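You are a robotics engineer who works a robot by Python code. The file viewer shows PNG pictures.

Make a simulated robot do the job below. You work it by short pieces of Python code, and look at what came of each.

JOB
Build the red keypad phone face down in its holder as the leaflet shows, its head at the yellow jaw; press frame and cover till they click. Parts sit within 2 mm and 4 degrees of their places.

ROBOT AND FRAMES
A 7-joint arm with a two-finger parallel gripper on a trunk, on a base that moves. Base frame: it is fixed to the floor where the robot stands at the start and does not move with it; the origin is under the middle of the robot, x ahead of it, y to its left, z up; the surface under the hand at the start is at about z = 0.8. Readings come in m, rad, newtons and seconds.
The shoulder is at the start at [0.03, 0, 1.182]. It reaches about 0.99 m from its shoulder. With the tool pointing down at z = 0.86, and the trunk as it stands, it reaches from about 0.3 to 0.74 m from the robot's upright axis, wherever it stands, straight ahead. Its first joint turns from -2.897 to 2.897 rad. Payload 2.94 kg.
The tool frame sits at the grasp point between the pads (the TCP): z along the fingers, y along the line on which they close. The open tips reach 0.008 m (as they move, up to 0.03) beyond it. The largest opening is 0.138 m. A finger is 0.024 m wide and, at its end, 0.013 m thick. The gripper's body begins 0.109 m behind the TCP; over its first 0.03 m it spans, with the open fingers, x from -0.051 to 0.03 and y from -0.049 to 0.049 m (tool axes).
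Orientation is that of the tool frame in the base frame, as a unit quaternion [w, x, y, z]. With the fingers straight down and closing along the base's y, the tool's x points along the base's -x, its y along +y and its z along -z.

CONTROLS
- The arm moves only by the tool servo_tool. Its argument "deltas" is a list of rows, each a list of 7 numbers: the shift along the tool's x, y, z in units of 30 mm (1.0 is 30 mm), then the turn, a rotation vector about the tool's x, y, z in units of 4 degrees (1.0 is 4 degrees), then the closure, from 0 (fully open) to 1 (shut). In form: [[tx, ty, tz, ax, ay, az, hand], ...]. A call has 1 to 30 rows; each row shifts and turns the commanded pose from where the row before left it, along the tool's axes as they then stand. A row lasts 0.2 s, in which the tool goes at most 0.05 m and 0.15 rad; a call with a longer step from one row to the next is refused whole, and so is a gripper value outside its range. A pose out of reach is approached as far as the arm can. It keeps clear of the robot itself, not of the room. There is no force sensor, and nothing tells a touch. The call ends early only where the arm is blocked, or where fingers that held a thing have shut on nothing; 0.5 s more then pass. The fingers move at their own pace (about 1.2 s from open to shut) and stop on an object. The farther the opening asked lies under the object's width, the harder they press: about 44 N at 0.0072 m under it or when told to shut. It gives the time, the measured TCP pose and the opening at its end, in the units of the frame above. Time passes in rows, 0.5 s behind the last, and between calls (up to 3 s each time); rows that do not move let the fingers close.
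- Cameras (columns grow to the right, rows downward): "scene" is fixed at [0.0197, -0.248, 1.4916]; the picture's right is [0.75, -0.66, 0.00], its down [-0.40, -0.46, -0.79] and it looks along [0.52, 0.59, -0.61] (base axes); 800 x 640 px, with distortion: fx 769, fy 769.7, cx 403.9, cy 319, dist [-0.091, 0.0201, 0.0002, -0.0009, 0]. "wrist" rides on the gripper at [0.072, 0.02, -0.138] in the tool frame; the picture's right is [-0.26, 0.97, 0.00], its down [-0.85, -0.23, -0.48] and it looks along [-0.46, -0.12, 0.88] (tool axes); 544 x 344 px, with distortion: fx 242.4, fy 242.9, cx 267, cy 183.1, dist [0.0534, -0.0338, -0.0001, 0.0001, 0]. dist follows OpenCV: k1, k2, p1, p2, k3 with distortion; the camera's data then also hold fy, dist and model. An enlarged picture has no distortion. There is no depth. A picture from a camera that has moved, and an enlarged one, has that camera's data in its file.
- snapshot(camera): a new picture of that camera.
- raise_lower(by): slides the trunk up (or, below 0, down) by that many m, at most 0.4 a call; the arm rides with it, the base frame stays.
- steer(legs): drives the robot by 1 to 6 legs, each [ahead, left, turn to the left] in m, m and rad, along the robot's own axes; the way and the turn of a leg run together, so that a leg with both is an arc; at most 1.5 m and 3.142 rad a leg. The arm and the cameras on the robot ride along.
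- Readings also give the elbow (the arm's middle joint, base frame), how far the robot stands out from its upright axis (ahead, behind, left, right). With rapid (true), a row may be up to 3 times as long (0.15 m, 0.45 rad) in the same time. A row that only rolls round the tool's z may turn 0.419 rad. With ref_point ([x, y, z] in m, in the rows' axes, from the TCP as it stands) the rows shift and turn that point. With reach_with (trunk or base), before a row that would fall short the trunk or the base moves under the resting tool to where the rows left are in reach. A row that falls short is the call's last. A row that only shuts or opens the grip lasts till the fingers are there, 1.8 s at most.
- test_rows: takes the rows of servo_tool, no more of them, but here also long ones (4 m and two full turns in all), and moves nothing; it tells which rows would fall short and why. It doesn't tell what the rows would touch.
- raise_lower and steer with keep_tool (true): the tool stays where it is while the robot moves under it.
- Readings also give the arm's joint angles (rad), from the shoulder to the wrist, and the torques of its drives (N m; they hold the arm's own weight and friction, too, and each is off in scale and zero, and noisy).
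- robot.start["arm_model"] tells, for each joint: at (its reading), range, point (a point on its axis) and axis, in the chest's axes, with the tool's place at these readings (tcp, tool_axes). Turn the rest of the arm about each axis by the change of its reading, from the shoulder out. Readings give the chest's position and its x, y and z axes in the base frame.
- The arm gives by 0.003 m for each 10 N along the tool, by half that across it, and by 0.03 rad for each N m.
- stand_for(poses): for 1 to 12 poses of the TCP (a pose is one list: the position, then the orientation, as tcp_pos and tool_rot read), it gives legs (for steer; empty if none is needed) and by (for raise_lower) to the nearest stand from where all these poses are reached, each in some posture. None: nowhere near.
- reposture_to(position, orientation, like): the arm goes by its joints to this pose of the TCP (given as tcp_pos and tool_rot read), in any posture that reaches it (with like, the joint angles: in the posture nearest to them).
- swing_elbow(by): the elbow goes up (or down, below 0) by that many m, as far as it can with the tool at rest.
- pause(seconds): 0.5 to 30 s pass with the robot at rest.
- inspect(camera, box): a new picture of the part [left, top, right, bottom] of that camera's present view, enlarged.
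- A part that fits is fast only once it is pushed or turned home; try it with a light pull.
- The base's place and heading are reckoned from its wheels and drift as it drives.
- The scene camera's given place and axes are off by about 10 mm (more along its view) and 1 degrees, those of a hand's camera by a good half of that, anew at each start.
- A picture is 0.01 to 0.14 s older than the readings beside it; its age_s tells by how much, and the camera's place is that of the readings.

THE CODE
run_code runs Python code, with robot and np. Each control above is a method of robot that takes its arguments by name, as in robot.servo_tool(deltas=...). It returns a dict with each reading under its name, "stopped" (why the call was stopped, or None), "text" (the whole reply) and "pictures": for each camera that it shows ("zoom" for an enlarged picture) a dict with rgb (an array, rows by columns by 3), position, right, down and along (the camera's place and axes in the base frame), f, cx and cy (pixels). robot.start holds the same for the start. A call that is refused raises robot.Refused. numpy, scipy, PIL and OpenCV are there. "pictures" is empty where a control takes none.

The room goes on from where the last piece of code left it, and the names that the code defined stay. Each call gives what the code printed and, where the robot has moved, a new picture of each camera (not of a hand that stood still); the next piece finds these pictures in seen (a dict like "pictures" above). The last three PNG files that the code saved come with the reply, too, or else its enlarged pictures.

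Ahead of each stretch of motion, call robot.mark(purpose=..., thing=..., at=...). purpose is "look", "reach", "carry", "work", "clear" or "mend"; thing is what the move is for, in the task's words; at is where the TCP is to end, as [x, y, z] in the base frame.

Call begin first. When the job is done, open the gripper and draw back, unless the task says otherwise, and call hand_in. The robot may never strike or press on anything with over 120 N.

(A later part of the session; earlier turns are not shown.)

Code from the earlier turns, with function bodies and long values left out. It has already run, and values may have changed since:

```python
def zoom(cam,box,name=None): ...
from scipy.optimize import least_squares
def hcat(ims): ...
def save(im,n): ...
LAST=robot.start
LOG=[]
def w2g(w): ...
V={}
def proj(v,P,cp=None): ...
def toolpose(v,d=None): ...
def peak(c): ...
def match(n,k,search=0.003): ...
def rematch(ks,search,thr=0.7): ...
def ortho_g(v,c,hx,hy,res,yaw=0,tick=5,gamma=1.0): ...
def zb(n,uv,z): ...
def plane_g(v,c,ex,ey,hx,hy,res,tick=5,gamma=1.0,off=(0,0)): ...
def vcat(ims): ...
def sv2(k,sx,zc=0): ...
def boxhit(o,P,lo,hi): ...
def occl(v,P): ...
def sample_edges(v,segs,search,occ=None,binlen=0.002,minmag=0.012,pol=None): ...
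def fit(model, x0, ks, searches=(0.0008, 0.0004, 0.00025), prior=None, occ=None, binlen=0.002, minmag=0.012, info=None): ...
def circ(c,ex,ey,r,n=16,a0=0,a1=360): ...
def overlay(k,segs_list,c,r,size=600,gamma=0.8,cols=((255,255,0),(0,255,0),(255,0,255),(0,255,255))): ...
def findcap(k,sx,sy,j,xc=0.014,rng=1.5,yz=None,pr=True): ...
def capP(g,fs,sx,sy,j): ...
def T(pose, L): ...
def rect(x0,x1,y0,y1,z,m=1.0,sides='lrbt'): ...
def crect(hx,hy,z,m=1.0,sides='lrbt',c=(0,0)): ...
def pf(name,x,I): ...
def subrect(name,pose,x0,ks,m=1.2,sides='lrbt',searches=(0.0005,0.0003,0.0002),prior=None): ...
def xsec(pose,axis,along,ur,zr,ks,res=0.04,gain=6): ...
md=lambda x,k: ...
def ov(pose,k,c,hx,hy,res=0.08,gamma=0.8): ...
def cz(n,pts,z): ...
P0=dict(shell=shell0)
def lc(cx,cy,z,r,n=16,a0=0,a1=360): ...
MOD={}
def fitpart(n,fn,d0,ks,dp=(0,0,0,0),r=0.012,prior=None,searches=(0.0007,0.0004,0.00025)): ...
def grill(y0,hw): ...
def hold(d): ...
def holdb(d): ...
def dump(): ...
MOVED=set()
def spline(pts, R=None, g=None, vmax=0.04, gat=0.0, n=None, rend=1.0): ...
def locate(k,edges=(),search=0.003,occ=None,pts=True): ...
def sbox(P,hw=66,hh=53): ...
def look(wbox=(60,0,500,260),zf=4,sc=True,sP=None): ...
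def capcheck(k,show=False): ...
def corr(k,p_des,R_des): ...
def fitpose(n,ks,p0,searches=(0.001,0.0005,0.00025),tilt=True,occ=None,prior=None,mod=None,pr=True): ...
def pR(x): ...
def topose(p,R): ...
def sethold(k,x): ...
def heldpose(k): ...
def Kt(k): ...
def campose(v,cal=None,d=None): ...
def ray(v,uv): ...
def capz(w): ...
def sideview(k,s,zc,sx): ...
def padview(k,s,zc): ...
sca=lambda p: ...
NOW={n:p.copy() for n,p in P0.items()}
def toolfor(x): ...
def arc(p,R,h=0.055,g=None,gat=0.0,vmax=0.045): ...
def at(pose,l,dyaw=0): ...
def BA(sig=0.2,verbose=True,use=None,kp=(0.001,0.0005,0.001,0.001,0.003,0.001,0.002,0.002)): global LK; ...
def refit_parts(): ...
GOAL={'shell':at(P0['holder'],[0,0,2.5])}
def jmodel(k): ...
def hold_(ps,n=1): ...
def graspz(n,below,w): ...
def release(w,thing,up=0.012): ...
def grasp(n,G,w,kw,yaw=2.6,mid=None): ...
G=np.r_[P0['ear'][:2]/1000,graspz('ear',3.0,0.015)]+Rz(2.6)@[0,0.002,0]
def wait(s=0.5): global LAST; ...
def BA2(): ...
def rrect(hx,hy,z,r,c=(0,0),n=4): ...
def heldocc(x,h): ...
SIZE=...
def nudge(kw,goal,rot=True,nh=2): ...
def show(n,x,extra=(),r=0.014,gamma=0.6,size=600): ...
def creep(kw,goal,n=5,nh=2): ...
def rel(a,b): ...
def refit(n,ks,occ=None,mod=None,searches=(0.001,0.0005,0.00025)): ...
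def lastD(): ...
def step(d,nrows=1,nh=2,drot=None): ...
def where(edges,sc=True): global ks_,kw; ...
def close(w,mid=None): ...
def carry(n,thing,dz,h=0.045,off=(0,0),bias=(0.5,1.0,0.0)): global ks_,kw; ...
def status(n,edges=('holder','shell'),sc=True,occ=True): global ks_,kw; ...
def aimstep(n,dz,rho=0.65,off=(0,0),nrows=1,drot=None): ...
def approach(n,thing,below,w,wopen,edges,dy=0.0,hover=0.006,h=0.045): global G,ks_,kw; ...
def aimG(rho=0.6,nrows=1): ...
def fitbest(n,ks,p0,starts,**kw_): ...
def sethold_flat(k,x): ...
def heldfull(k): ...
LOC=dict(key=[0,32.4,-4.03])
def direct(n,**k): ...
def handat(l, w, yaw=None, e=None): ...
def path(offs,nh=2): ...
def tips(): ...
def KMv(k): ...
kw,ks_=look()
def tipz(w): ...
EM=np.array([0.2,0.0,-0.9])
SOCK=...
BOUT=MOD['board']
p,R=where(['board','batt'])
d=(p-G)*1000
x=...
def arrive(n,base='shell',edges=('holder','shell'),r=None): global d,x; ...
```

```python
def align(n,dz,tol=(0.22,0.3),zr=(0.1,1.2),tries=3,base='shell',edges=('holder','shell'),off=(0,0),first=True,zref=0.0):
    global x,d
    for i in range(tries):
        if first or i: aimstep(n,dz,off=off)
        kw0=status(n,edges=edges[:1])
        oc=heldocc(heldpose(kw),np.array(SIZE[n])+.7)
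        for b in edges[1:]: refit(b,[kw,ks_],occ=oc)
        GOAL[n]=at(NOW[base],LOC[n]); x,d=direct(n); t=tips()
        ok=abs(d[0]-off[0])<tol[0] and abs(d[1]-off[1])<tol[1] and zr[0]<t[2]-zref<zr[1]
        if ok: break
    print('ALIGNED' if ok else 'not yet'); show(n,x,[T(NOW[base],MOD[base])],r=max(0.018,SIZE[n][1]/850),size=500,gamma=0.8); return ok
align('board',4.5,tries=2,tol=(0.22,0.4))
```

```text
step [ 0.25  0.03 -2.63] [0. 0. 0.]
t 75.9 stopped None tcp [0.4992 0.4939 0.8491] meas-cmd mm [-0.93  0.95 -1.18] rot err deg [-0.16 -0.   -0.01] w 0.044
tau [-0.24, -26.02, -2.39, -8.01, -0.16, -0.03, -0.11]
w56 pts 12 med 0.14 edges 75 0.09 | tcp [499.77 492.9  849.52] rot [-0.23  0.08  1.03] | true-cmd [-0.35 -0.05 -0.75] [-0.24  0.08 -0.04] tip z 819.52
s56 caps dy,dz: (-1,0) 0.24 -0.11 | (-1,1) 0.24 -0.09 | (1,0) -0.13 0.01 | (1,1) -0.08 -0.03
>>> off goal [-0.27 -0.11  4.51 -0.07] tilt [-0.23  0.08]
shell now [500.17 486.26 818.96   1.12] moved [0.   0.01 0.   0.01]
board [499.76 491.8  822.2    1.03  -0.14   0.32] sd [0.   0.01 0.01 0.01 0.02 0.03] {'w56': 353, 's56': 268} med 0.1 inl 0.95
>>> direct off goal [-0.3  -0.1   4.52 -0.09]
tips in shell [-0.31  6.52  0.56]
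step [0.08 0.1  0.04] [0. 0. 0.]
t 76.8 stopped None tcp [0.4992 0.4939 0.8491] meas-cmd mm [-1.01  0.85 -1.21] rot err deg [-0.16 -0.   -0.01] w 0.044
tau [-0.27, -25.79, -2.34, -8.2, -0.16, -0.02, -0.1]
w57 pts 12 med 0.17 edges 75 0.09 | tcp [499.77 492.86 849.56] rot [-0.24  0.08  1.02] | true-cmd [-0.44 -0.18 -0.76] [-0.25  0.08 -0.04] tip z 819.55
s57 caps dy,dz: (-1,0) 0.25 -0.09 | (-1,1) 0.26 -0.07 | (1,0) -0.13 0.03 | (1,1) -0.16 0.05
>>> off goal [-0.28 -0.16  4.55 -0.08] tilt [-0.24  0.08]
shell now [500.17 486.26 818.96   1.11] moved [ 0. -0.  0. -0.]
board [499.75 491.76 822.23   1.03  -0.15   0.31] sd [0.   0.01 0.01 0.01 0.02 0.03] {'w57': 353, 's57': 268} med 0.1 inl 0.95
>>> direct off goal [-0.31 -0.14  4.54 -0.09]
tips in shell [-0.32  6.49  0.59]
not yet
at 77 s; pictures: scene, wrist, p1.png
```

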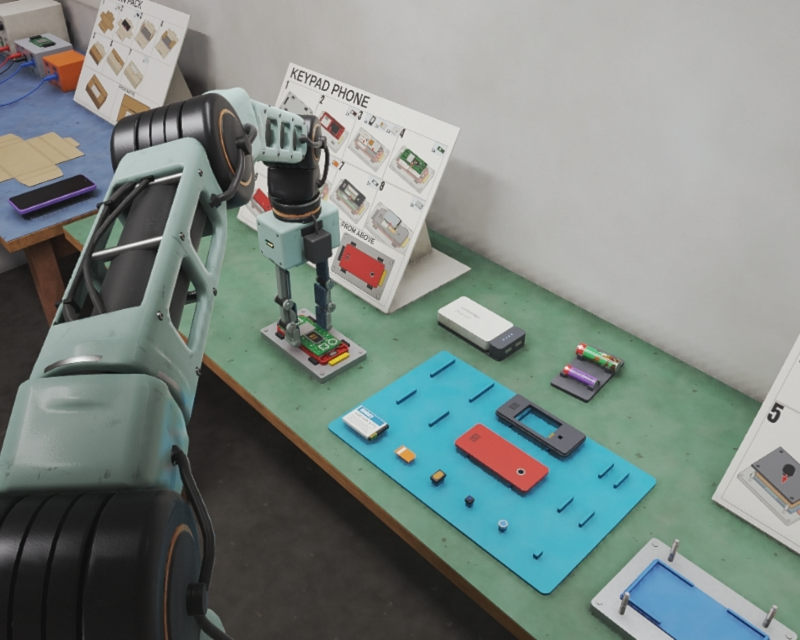

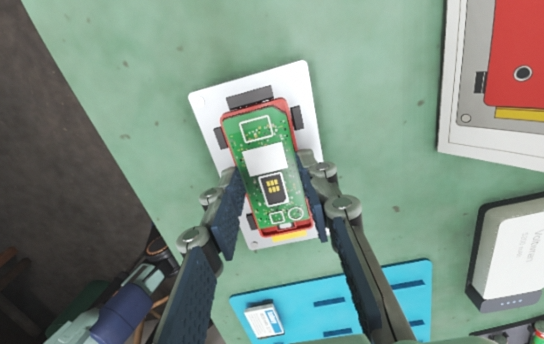

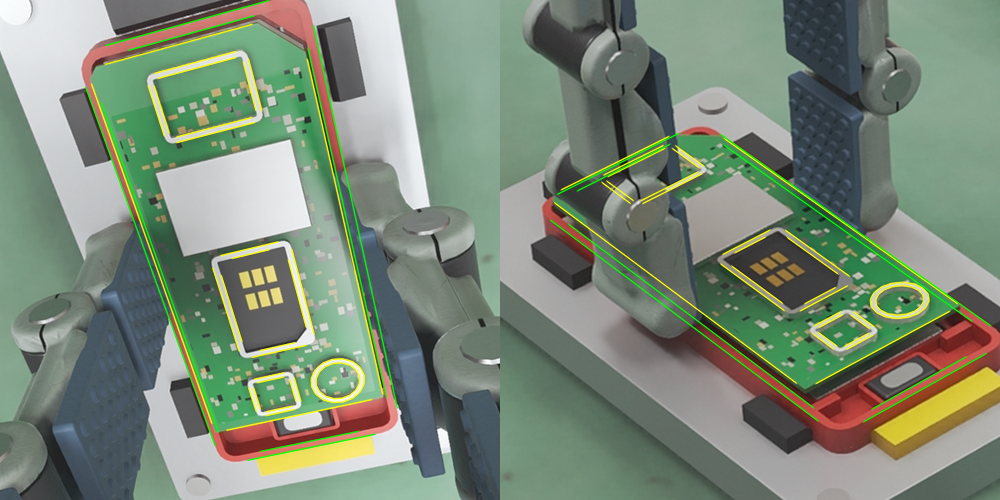

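```python
step([0,0,0],1,nh=3,drot=[0.25,-0.6,0.08])
align('board',4.5,tries=1,tol=(0.22,0.4),first=False)
```

```text
step [0. 0. 0.] [ 0.25 -0.6   0.08]
t 77.7 stopped None tcp [0.5009 0.4933 0.8488] meas-cmd mm [ 0.69  0.25 -1.51] rot err deg [ 0.16  0.2  -0.01] w 0.044
tau [-0.22, -25.28, -2.54, -8.47, -0.19, 0.01, -0.1]
w58 pts 12 med 0.13 edges 75 0.1 | tcp [499.87 492.64 850.17] rot [ 0.34 -0.45  1.03] | true-cmd [-0.34 -0.4  -0.14] [ 0.1   0.15 -0.11] tip z 820.17
s58 caps dy,dz: (-1,0) 0.22 -0.09 | (-1,1) 0.21 -0.04 | (1,0) -0.12 0.02 | (1,1) -0.12 0.04
>>> off goal [ 0.07 -0.09  5.16 -0.07] tilt [ 0.34 -0.45]
shell now [500.17 486.26 818.96   1.12] moved [-0.  0.  0.  0.]
board [500.1  491.83 822.84   1.03   0.47  -0.26] sd [0.   0.01 0.01 0.01 0.01 0.03] {'w58': 352, 's58': 268} med 0.1 inl 0.99
>>> direct off goal [ 0.04 -0.08  5.16 -0.08]
tips in shell [0.06 6.57 1.21]
not yet
at 78 s; pictures: scene, wrist, p1.png
```

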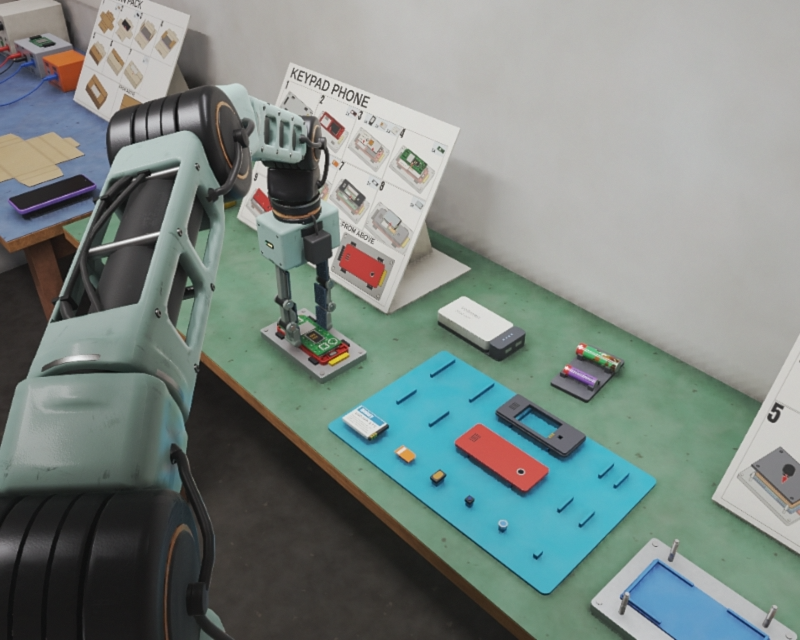

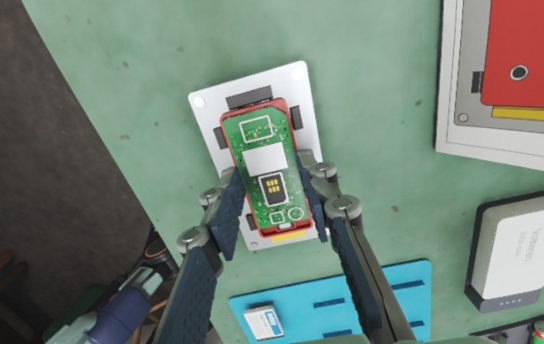

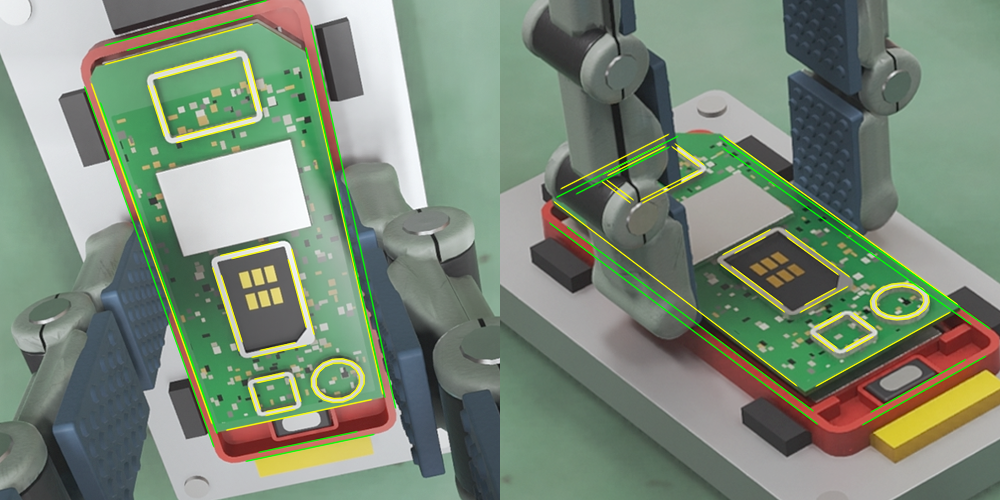

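```python
def after(n,base='shell',edges=('shell',),starts=((0,0,0,0,0,0),),r=None,mod=None):
    global x
    where(['holder'])
    for b in edges: refit(b,[kw,ks_])
    GOAL[n]=at(NOW[base],LOC[n]); x=fitbest(n,[kw,ks_],GOAL[n],starts,mod=mod or MOD[n]); print('in',base,rel(x,NOW[base]),'off',rel(x,GOAL[n]),'tilt',x[4:].round(2)); NOW[n]=x[:4].copy()
    show(n,x,[],r=r or max(0.018,SIZE[n][1]/850),size=700,gamma=0.8)
release(0.0452,'circuit board'); wait(0.5)
after('board',starts=[(0,0,0,0,0,0),(.5,0,1.2,0,0,-3),(-.5,0,1.2,0,0,3)])
```

```text
t 78.3 stopped None tcp [0.5009 0.4932 0.8489] meas-cmd mm [ 0.69  0.15 -1.41] rot err deg [ 0.16  0.2  -0.01] w 0.0464
t 78.8 stopped None tcp [0.5009 0.4932 0.8489] meas-cmd mm [ 0.69  0.15 -1.41] rot err deg [ 0.16  0.2  -0.01] w 0.0464
w60 pts 12 med 0.16 edges 75 0.1 | tcp [499.9  492.58 850.22] rot [ 0.34 -0.45  1.03] | true-cmd [-0.3  -0.47 -0.1 ] [ 0.09  0.15 -0.11] tip z 820.26
s60 caps dy,dz: (-1,0) -0.10 -0.08 | (-1,1) -0.07 -0.08 | (1,0) 0.19 0.00 | (1,1) 0.19 -0.03
shell now [500.17 486.25 818.96   1.08] moved [ 0.   -0.01  0.   -0.04]
[500.19 491.78 817.78   1.04   0.07  -0.  ] {'w60': 413, 's60': 293} 0.1 677
[500.37 492.03 818.99   1.06   0.11  -2.31] {'w60': 374, 's60': 193} 0.41 397
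[499.69 492.06 818.53   1.24   0.45   0.08] {'w60': 376, 's60': 269} 0.33 446
in shell [ 0.12  5.53 -1.18 -0.04] off [ 0.12 -0.12  0.1  -0.04] tilt [ 0.07 -0.  ]
at 79 s; pictures: scene, wrist, p1.png
```

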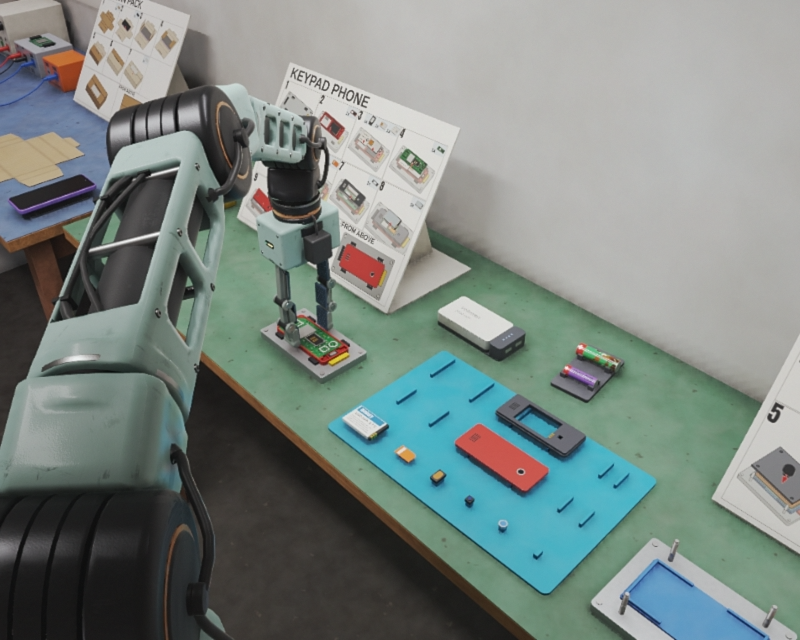

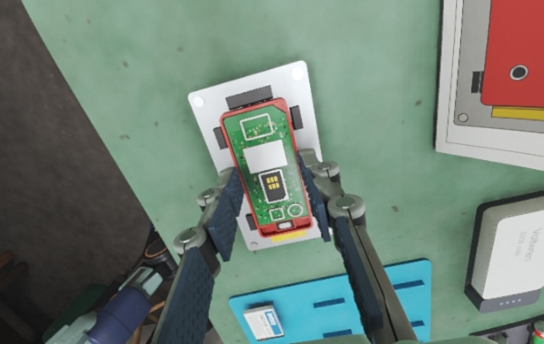

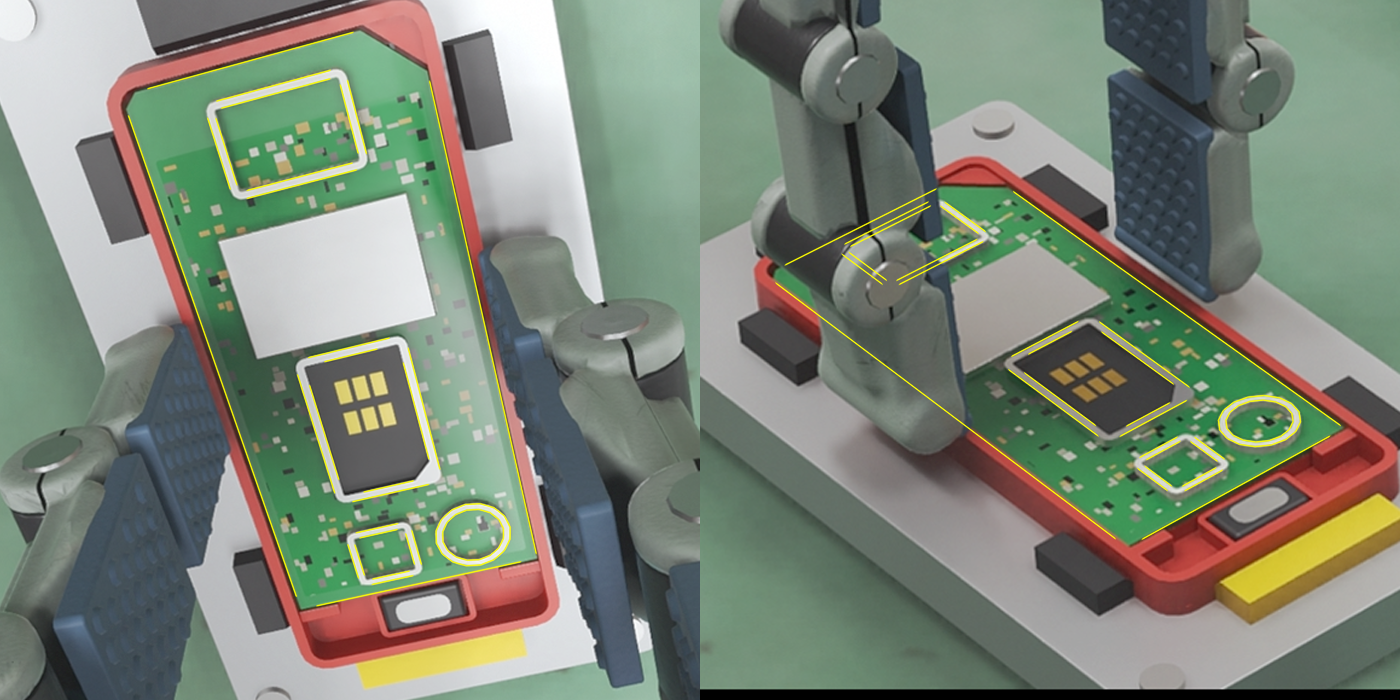

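```python
dump(); EM=np.array([0.1,0.0,-0.8])
approach('vib','vibration motor',2.5,0.0097,0.019,['vib','cam'],dy=3.0,hover=0.002,h=0.04)
```

```text
t 82.4 stopped None tcp [0.4582 0.0774 0.8431] meas-cmd mm [ 0.04  0.21 -0.47] rot err deg [-0.    0.26  0.04] w 0.019
w61 pts 6 med 0.18 edges 54 0.12 | tcp [457.82  77.26 844.14] rot [0.01 0.2  2.57] | true-cmd [-0.34  0.07  0.57] [0.   0.3  0.02] tip z 814.98
w61 caps dy,dz: (-1,0) -0.25 0.04 | (-1,1) -0.24 0.04 | (1,0) 0.19 -0.01 | (1,1) 0.19 0.05
s61 caps dy,dz: (-1,0) -0.39 -0.07 | (-1,1) -0.37 -0.17 | (1,0) 0.04 -0.13 | (1,1) 0.04 -0.15
off grasp [-0.44  0.07  3.37]
at 82 s; pictures: scene, wrist, p1.png
```

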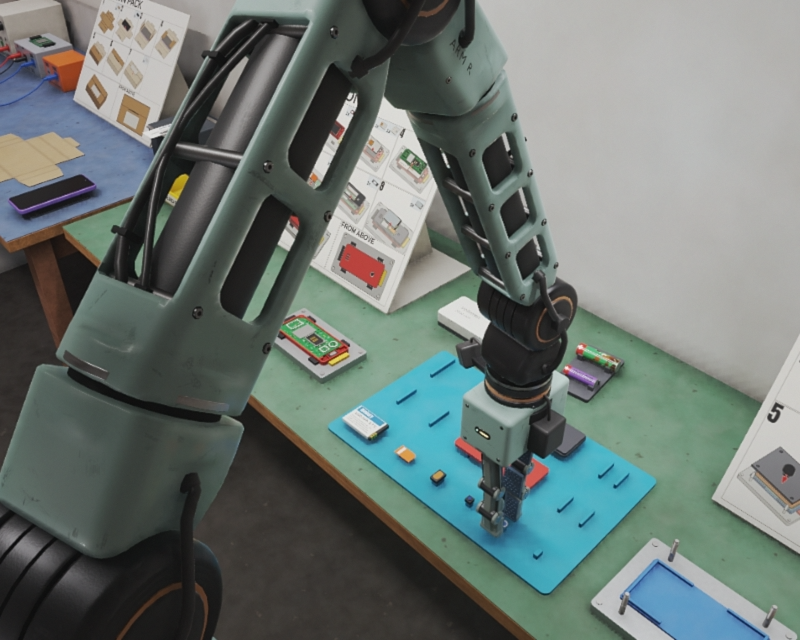

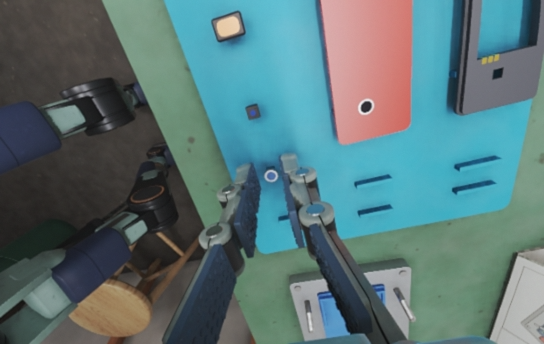

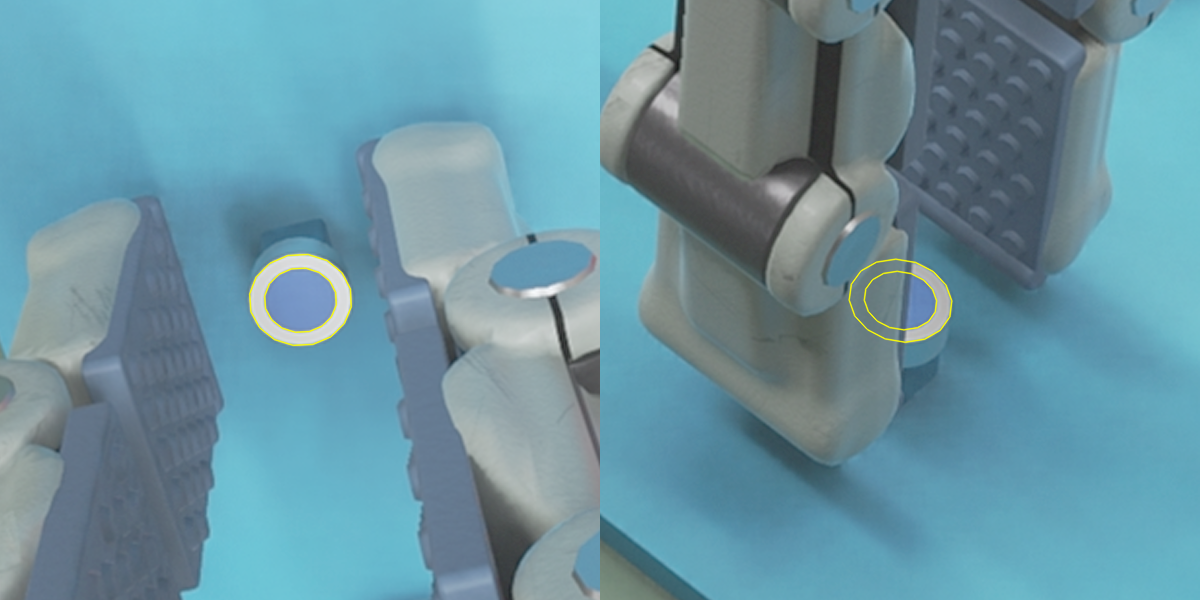

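```python
import inspect as _i
aimG()
p,R=where(['vib','cam']); print('off grasp',((p-G)*1000).round(2))
show('vib',NOW['vib'],r=0.03)
```

```text
step [ 0.26 -0.04 -2.82] [0. 0. 0.]
t 83.3 stopped None tcp [0.4585 0.078  0.8403] meas-cmd mm [ 0.08  0.85 -0.45] rot err deg [-0.    0.26  0.04] w 0.019
tau [-0.18, -17.99, -1.83, -4.31, -0.14, -0.04, -0.11]
w62 pts 6 med 0.17 edges 54 0.14 | tcp [458.33  77.95 840.93] rot [-0.02  0.19  2.55] | true-cmd [-0.09  0.8   0.19] [-0.02  0.29 -0.  ] tip z 811.77
s62 caps dy,dz: (-1,0) -0.29 0.05 | (-1,1) -0.27 -0.05 | (1,0) 0.14 -0.08 | (1,1) 0.13 -0.04
off grasp [0.07 0.76 0.17]
at 83 s; pictures: scene, wrist, p1.png
```

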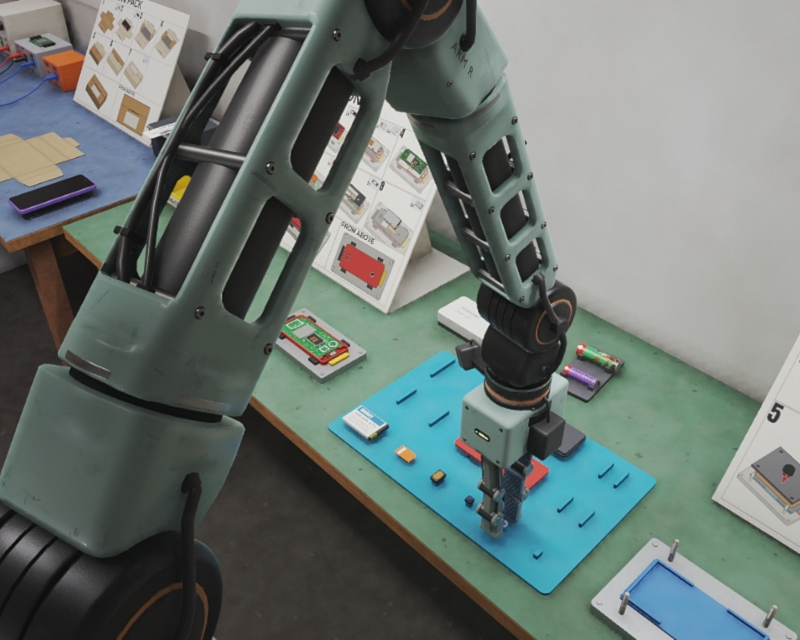

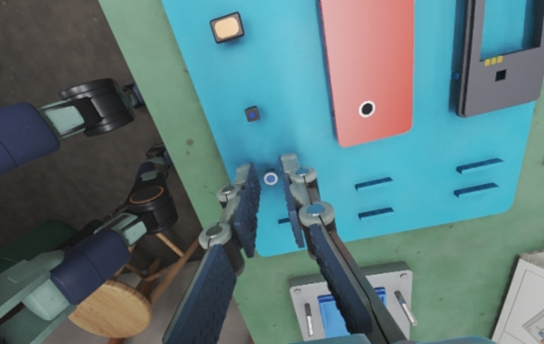

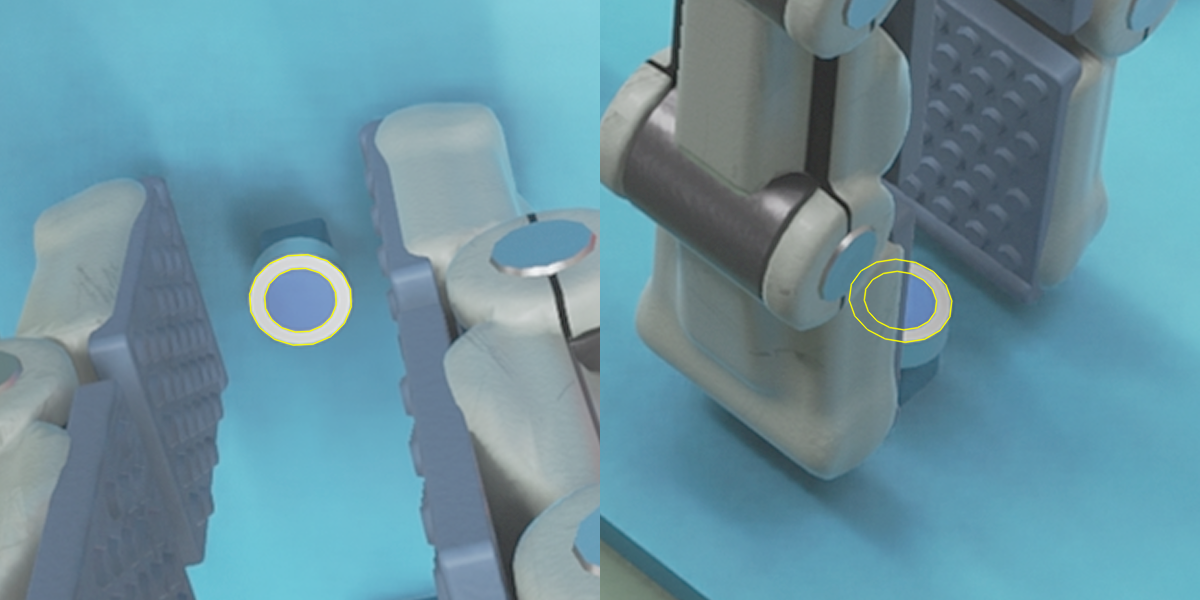

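```python
close(0.0072,mid=0.013); MOVED.add('vib')
p,R=where(['cam','spk','cover'])
```

```text
t 84.3 stopped None tcp [0.4603 0.0783 0.8424] meas-cmd mm [1.88 1.15 1.65] rot err deg [-0.    0.26  0.04] w 0.0065
w63 pts 7 med 0.18 edges 70 0.22 | tcp [458.46  77.68 842.14] rot [-0.02  0.19  2.56] | true-cmd [0.04 0.53 1.4 ] [-0.02  0.29  0.01] tip z 814.32
s63 caps dy,dz: (-1,0) -0.34 -0.05 | (-1,1) -0.33 -0.09 | (1,0) 0.07 -0.13 | (1,1) 0.03 -0.10
at 84 s; pictures: scene, wrist, 1338_zoom.png, 1339_zoom.png, 1340_zoom.png
```

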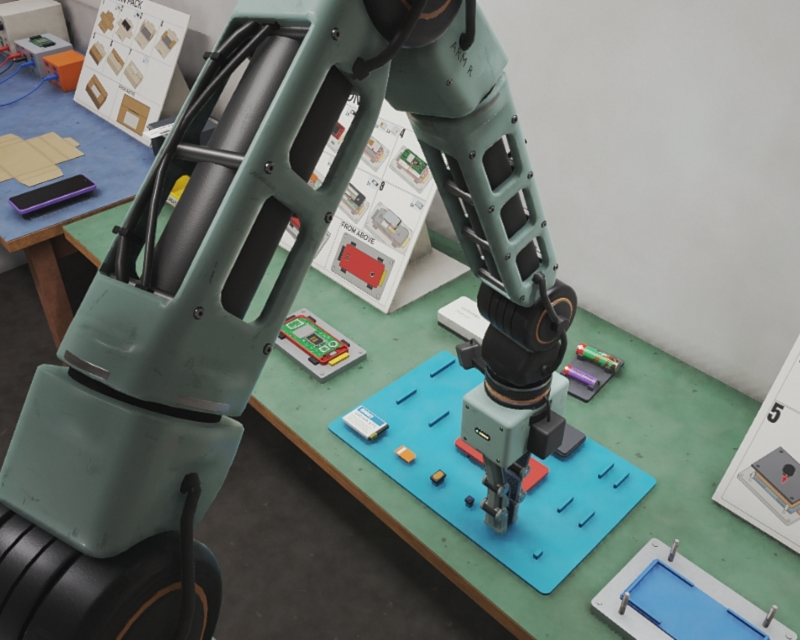

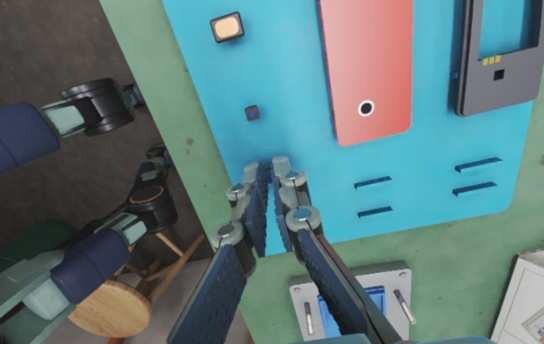

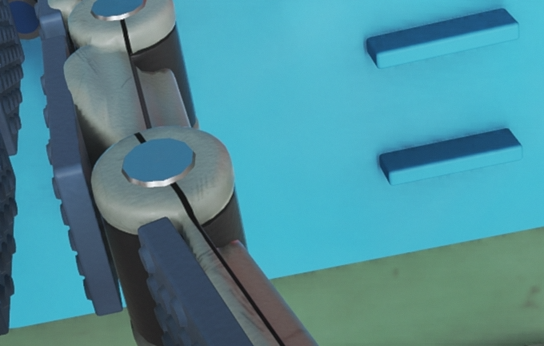

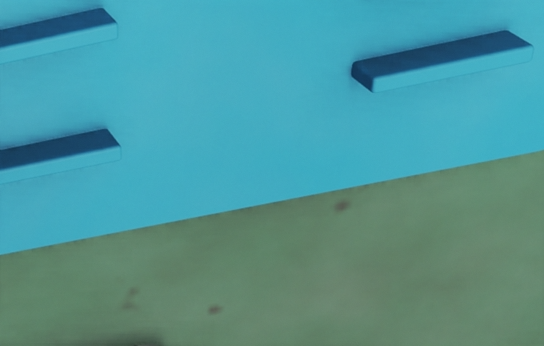

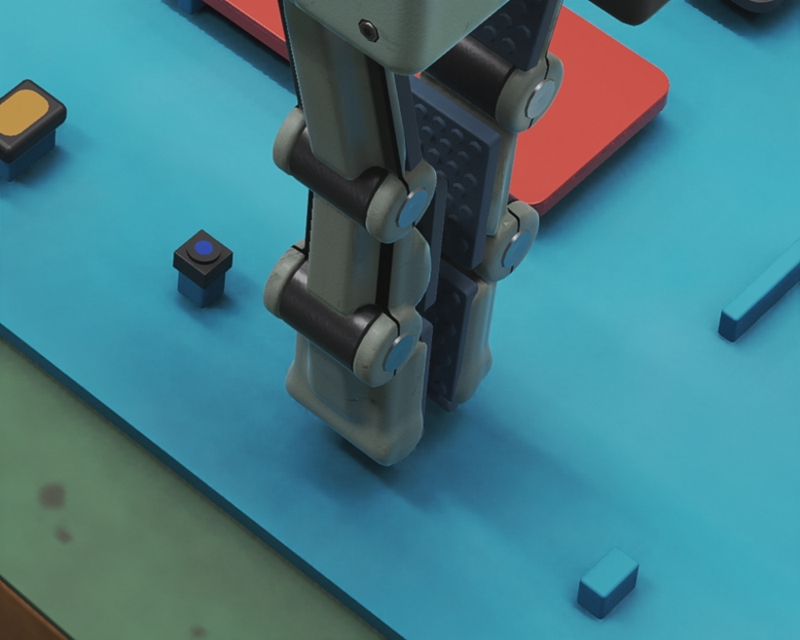

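```python
print(LAST['text'])
show('vib',NOW['vib'],r=0.018,size=800,gamma=0.55)
```

```text
time: 84.3
tcp_pos: [0.4603, 0.0783, 0.8424]
tool_rot: [-0.001, 0.691, 0.723, -0.001]
gripper_width: 0.0065
joint angles: [-0.332, 0.756, -0.182, 1.997, 0.311, 0.417, 1.44]
joint torques: [0.09, -16.2, -1.88, -4.34, -0.22, -0.07, -0.12]
elbow: [0.2886, 0.0814, 1.4189]
joints allow a turn about the tool's z of: [2.269, -5.585]
trunk travel left (down, up): [-0.402, 0.051]
robot x, y, heading: [0.002, 0.0011, -0.001]
stands out: [0.508, 0.283, 0.283, 0.283]
chest position: [-0.0005, -0.0009, 1.1814]
chest axes: [[1.0, 0.0, 0.0004], [0.0, 1.0, 0.0001], [-0.0004, -0.0001, 1.0]]
at 84 s; pictures: p1.png
```

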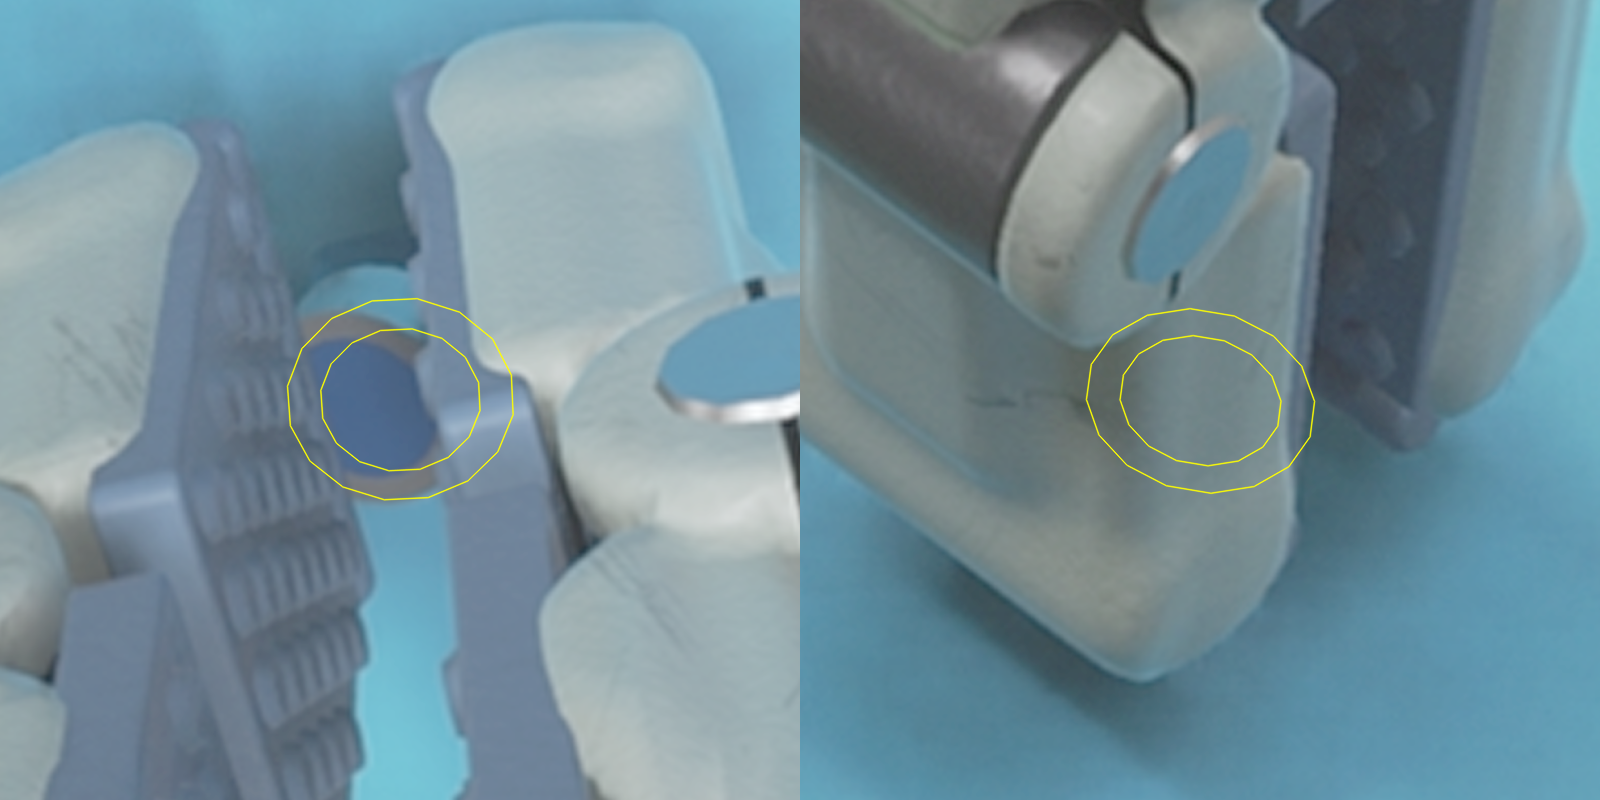

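```python
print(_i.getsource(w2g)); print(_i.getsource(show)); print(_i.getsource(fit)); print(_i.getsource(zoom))
gs=np.linspace(0,1,2001)
def g2w(g):
    ws=np.linspace(0,0.138,1381); return ws[np.argmin([abs(w2g(w)-g) for w in ws])]
for L in LOG:
    print(L['r'].get('time'), 'asked',round(g2w(L['cmd']['g'])*1000,1),'read',L['r']['gripper_width']*1000, 'tau2',L['r']['joint torques'][1])
print(MOD['vib'].shape if hasattr(MOD['vib'],'shape') else type(MOD['vib']))
```

```text
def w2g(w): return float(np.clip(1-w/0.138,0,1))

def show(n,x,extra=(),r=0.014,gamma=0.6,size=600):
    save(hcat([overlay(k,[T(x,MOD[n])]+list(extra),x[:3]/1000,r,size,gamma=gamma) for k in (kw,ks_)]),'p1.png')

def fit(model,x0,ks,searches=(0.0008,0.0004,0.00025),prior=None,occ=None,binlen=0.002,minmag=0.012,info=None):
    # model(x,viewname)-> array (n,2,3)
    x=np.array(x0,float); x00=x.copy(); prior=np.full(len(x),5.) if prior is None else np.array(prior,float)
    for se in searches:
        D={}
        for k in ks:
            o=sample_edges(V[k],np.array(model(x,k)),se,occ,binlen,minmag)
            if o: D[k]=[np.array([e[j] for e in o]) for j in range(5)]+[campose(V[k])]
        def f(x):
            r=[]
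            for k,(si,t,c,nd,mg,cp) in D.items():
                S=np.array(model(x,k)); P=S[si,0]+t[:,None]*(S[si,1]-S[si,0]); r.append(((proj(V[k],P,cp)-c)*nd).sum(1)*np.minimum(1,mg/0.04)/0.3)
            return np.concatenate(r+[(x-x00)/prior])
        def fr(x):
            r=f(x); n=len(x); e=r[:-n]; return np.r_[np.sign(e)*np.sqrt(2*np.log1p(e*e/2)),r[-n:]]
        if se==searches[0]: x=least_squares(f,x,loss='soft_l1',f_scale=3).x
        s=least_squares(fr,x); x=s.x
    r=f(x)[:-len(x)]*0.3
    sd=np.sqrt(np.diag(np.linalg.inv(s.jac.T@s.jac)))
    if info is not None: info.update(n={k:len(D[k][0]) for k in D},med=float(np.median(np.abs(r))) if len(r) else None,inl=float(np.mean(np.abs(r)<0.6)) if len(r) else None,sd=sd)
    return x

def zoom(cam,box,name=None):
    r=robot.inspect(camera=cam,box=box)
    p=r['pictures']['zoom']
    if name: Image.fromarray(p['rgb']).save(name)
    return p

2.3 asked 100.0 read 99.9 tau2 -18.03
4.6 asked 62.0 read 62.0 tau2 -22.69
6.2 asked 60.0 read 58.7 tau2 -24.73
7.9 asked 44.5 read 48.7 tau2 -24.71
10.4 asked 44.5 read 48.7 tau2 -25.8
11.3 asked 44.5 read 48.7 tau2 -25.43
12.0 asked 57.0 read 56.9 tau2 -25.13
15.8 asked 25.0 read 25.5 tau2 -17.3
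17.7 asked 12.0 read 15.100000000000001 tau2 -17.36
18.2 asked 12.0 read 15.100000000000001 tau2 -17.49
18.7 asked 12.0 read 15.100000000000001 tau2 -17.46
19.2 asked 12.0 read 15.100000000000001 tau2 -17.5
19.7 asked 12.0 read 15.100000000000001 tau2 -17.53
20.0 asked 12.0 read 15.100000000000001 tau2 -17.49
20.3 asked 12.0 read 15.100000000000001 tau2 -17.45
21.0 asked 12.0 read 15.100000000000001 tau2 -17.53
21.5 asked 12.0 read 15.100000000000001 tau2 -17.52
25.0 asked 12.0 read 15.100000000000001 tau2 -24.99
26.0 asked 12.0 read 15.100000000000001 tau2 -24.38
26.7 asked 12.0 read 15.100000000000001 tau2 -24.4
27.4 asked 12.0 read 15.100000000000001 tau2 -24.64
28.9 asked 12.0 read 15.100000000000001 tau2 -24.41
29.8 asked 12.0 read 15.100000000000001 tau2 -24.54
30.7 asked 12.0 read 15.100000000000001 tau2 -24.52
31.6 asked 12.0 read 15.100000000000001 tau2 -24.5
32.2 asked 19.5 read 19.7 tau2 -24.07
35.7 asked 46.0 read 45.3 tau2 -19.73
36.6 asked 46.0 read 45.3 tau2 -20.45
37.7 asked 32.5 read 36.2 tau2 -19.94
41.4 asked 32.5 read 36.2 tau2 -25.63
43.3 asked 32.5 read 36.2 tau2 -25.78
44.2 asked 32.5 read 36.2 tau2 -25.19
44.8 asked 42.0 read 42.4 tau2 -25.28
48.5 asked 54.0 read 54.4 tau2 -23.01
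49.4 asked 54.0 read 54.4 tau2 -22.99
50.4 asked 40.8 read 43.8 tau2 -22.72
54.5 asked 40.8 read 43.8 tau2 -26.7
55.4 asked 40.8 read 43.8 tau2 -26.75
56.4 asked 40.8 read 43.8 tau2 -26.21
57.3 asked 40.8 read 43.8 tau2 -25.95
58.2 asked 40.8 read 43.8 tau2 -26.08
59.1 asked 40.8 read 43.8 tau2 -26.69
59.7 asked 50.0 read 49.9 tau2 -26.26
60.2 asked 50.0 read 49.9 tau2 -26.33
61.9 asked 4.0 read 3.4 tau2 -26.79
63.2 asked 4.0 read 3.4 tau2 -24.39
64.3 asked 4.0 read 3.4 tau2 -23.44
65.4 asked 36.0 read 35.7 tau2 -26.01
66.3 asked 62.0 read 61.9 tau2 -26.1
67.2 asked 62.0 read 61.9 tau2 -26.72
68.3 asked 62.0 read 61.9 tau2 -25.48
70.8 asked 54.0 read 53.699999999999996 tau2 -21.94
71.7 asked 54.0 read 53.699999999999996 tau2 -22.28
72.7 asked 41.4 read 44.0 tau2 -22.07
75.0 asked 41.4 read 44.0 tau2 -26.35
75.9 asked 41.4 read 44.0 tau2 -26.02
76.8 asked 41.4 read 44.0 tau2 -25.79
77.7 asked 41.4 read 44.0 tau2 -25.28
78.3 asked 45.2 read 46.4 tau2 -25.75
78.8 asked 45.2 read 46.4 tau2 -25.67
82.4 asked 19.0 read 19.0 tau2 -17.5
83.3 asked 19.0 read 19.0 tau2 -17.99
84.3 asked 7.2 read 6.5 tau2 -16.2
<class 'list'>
at 84 s; pictures: none, as the robot has not moved
```

```python
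M=np.array(MOD['vib']); print(M.shape, np.unique(np.linalg.norm(M[...,:2],axis=-1).round(2)), np.unique(M[...,2]))
print(V[kw].keys())
```

```text
(32, 2, 3) [3.62 5.13] [0.]
dict_keys(['cam', 'rgb', 'valid', 'f', 'cx', 'cy', 'position', 'right', 'down', 'along', 'n', 'tcp', 'q', 'w', 'cmd', 'stop', 'name', 'Rn', 'L'])
at 84 s; pictures: none, as the robot has not moved
```

```python
c0=P0['vib'][:3]/1000
ims=[overlay(k,[],c0,0.010,800,gamma=0.6) for k in ('w62','w63')]
def stretch(im):
    a=im.astype(float); lo,hi=np.percentile(a,1),np.percentile(a,80); return np.clip((a-lo)/(hi-lo)*255,0,255).astype(np.uint8)
save(hcat([ims[0],stretch(ims[1])]),'p1.png')
```

```text
at 84 s; pictures: p1.png
```

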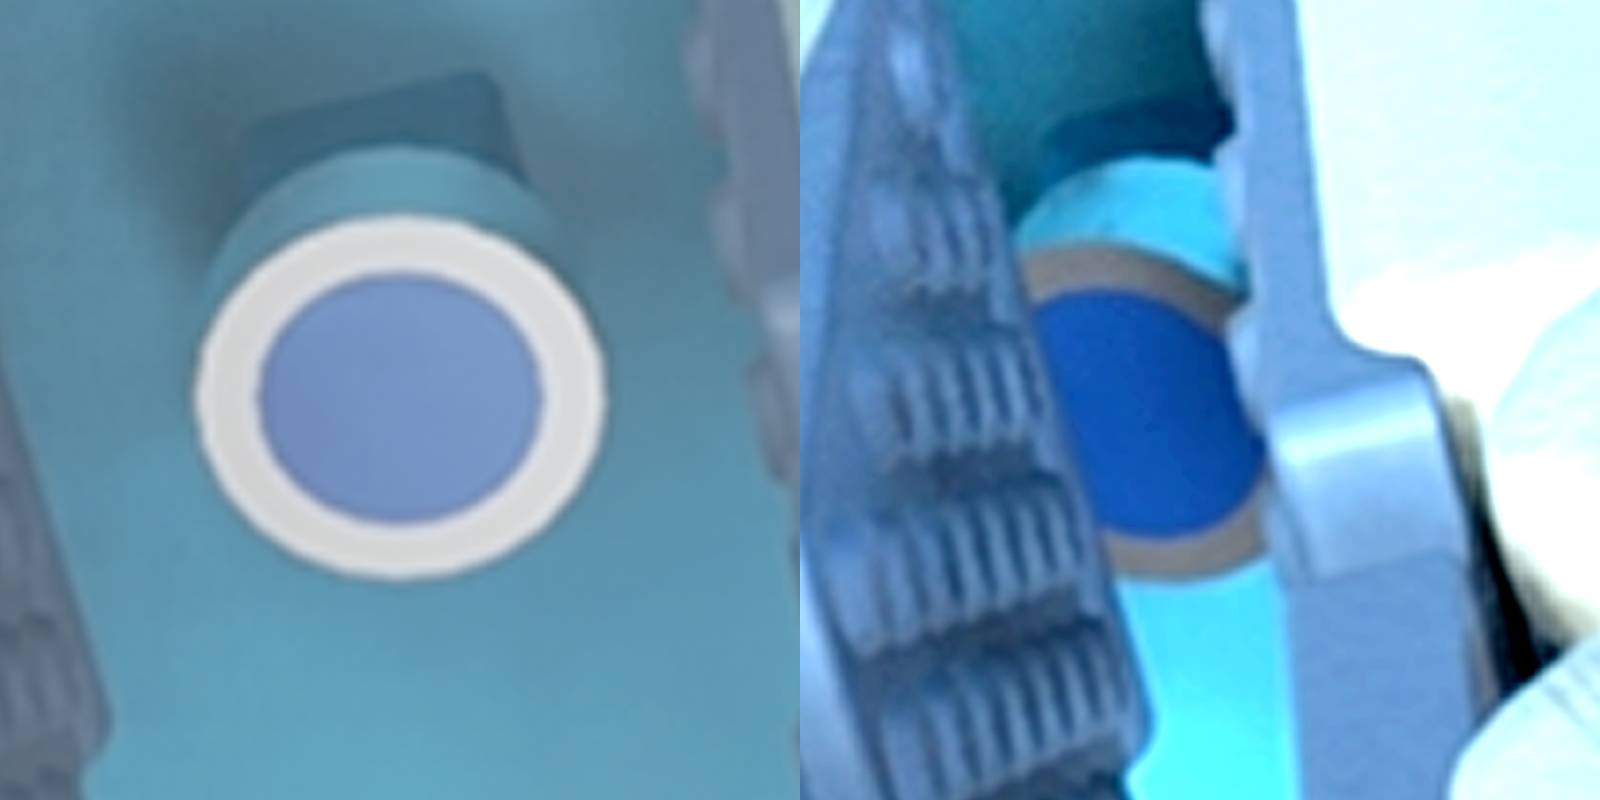

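```python
def unov(k,c,r,size,pts):
    v=V[k]; cp=campose(v); u=proj(v,c); s=size/2/(r*cp[2]/((np.array(c)-cp[0])@cp[1][:,2])); return (np.array(pts,float)-size/2)/s+u, s
def fitcirc(k,sets,x0,prior=(9,9,9,1e-3,90,90)):
    a=np.linspace(0,2*np.pi,721); cp=campose(V[k]); x0=np.array(x0,float)
    def f(x):
        r=[]
        for rad,z,U in sets:
            C=proj(V[k],T(x,np.c_[rad*np.cos(a),rad*np.sin(a),np.full_like(a,z)]),cp)
            for u in U:
                j=np.argmin(np.linalg.norm(C[:-1]-u,axis=1)); t=C[j+1]-C[j]; t/=np.linalg.norm(t); r.append(t[0]*(u-C[j])[1]-t[1]*(u-C[j])[0])
        return np.r_[np.array(r)/0.3,(x-x0)/np.array(prior)]
    s=least_squares(f,x0,diff_step=None); sd=np.sqrt(np.diag(np.linalg.inv(s.jac.T@s.jac))); print(s.x.round(2),'sd',sd.round(2),'rms',np.sqrt(np.mean(s.fun**2)).round(2)); return s.x
o=np.array([800,0])
lab=np.array([(1035,308),(1060,293),(1100,287),(1140,289),(1180,303),(1220,332),(1262,470),(1245,505),(1215,528),(1170,540),(1130,537),(1102,527)])-o
out=np.array([(1020,257),(1050,245),(1090,240),(1130,243),(1170,256),(1210,277),(1240,298),(1118,577),(1150,583),(1190,583),(1230,574),(1262,559)])-o
bot=np.array([(1020,235),(1050,200),(1090,172),(1130,159),(1170,156),(1210,163)])-o
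U=lambda p:unov('w63',c0,0.010,800,p)[0]
for zp in (9,0.5):
  for st in ((0,-30),(0,30),(15,-15)):
    xv=fitcirc('w63',[(3.58,0,U(lab)),(5.1,0,U(out)),(5.05,-4,U(bot))],np.r_[P0['vib'][:3]+[-1,0,0],2.6,st],prior=(9,9,zp,1e-3,90,90))
xv=fitcirc('w63',[(3.58,0,U(lab)),(5.1,0,U(out)),(5.05,-4,U(bot))],np.r_[P0['vib'][:3]+[-1,0,0],2.6,0,-30],prior=(9,9,0.5,1e-3,90,90))
B=np.array(MOD['vib'])[np.linalg.norm(np.array(MOD['vib'])[:,0,:2],axis=1)>4]+[0,0,-4]
save(hcat([overlay('w62',[T(P0['vib'],MOD['vib']),T(P0['vib'],B)],c0,0.01,800,gamma=0.6),overlay('w63',[T(xv,MOD['vib']),T(xv,B)],c0,0.01,800,gamma=0.6)]),'p1.png')
print('centre',T(xv,[0,0,-2])*1000)
```

```text
[456.67  74.07 814.84   2.6    0.38 -22.29] sd [0.06 0.26 0.53 0.   0.38 0.59] rms 1.57
[456.67  74.07 814.84   2.6    0.38 -22.29] sd [0.06 0.26 0.53 0.   0.38 0.59] rms 1.57
[456.67  74.07 814.84   2.6    0.38 -22.29] sd [0.06 0.26 0.53 0.   0.38 0.59] rms 1.57
[456.68  74.12 814.95   2.6    0.41 -22.34] sd [0.05 0.18 0.37 0.   0.36 0.57] rms 1.57
[456.68  74.12 814.95   2.6    0.41 -22.34] sd [0.   0.1  0.2  0.   0.33 0.57] rms 1.57
[456.68  74.12 814.94   2.6    0.41 -22.34] sd [0.   0.1  0.2  0.   0.33 0.57] rms 1.57
[456.68  74.12 814.95   2.6    0.41 -22.34] sd [0.05 0.18 0.37 0.   0.36 0.57] rms 1.57
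centre [457.4364  74.1685 813.096 ]
at 84 s; pictures: p1.png
```

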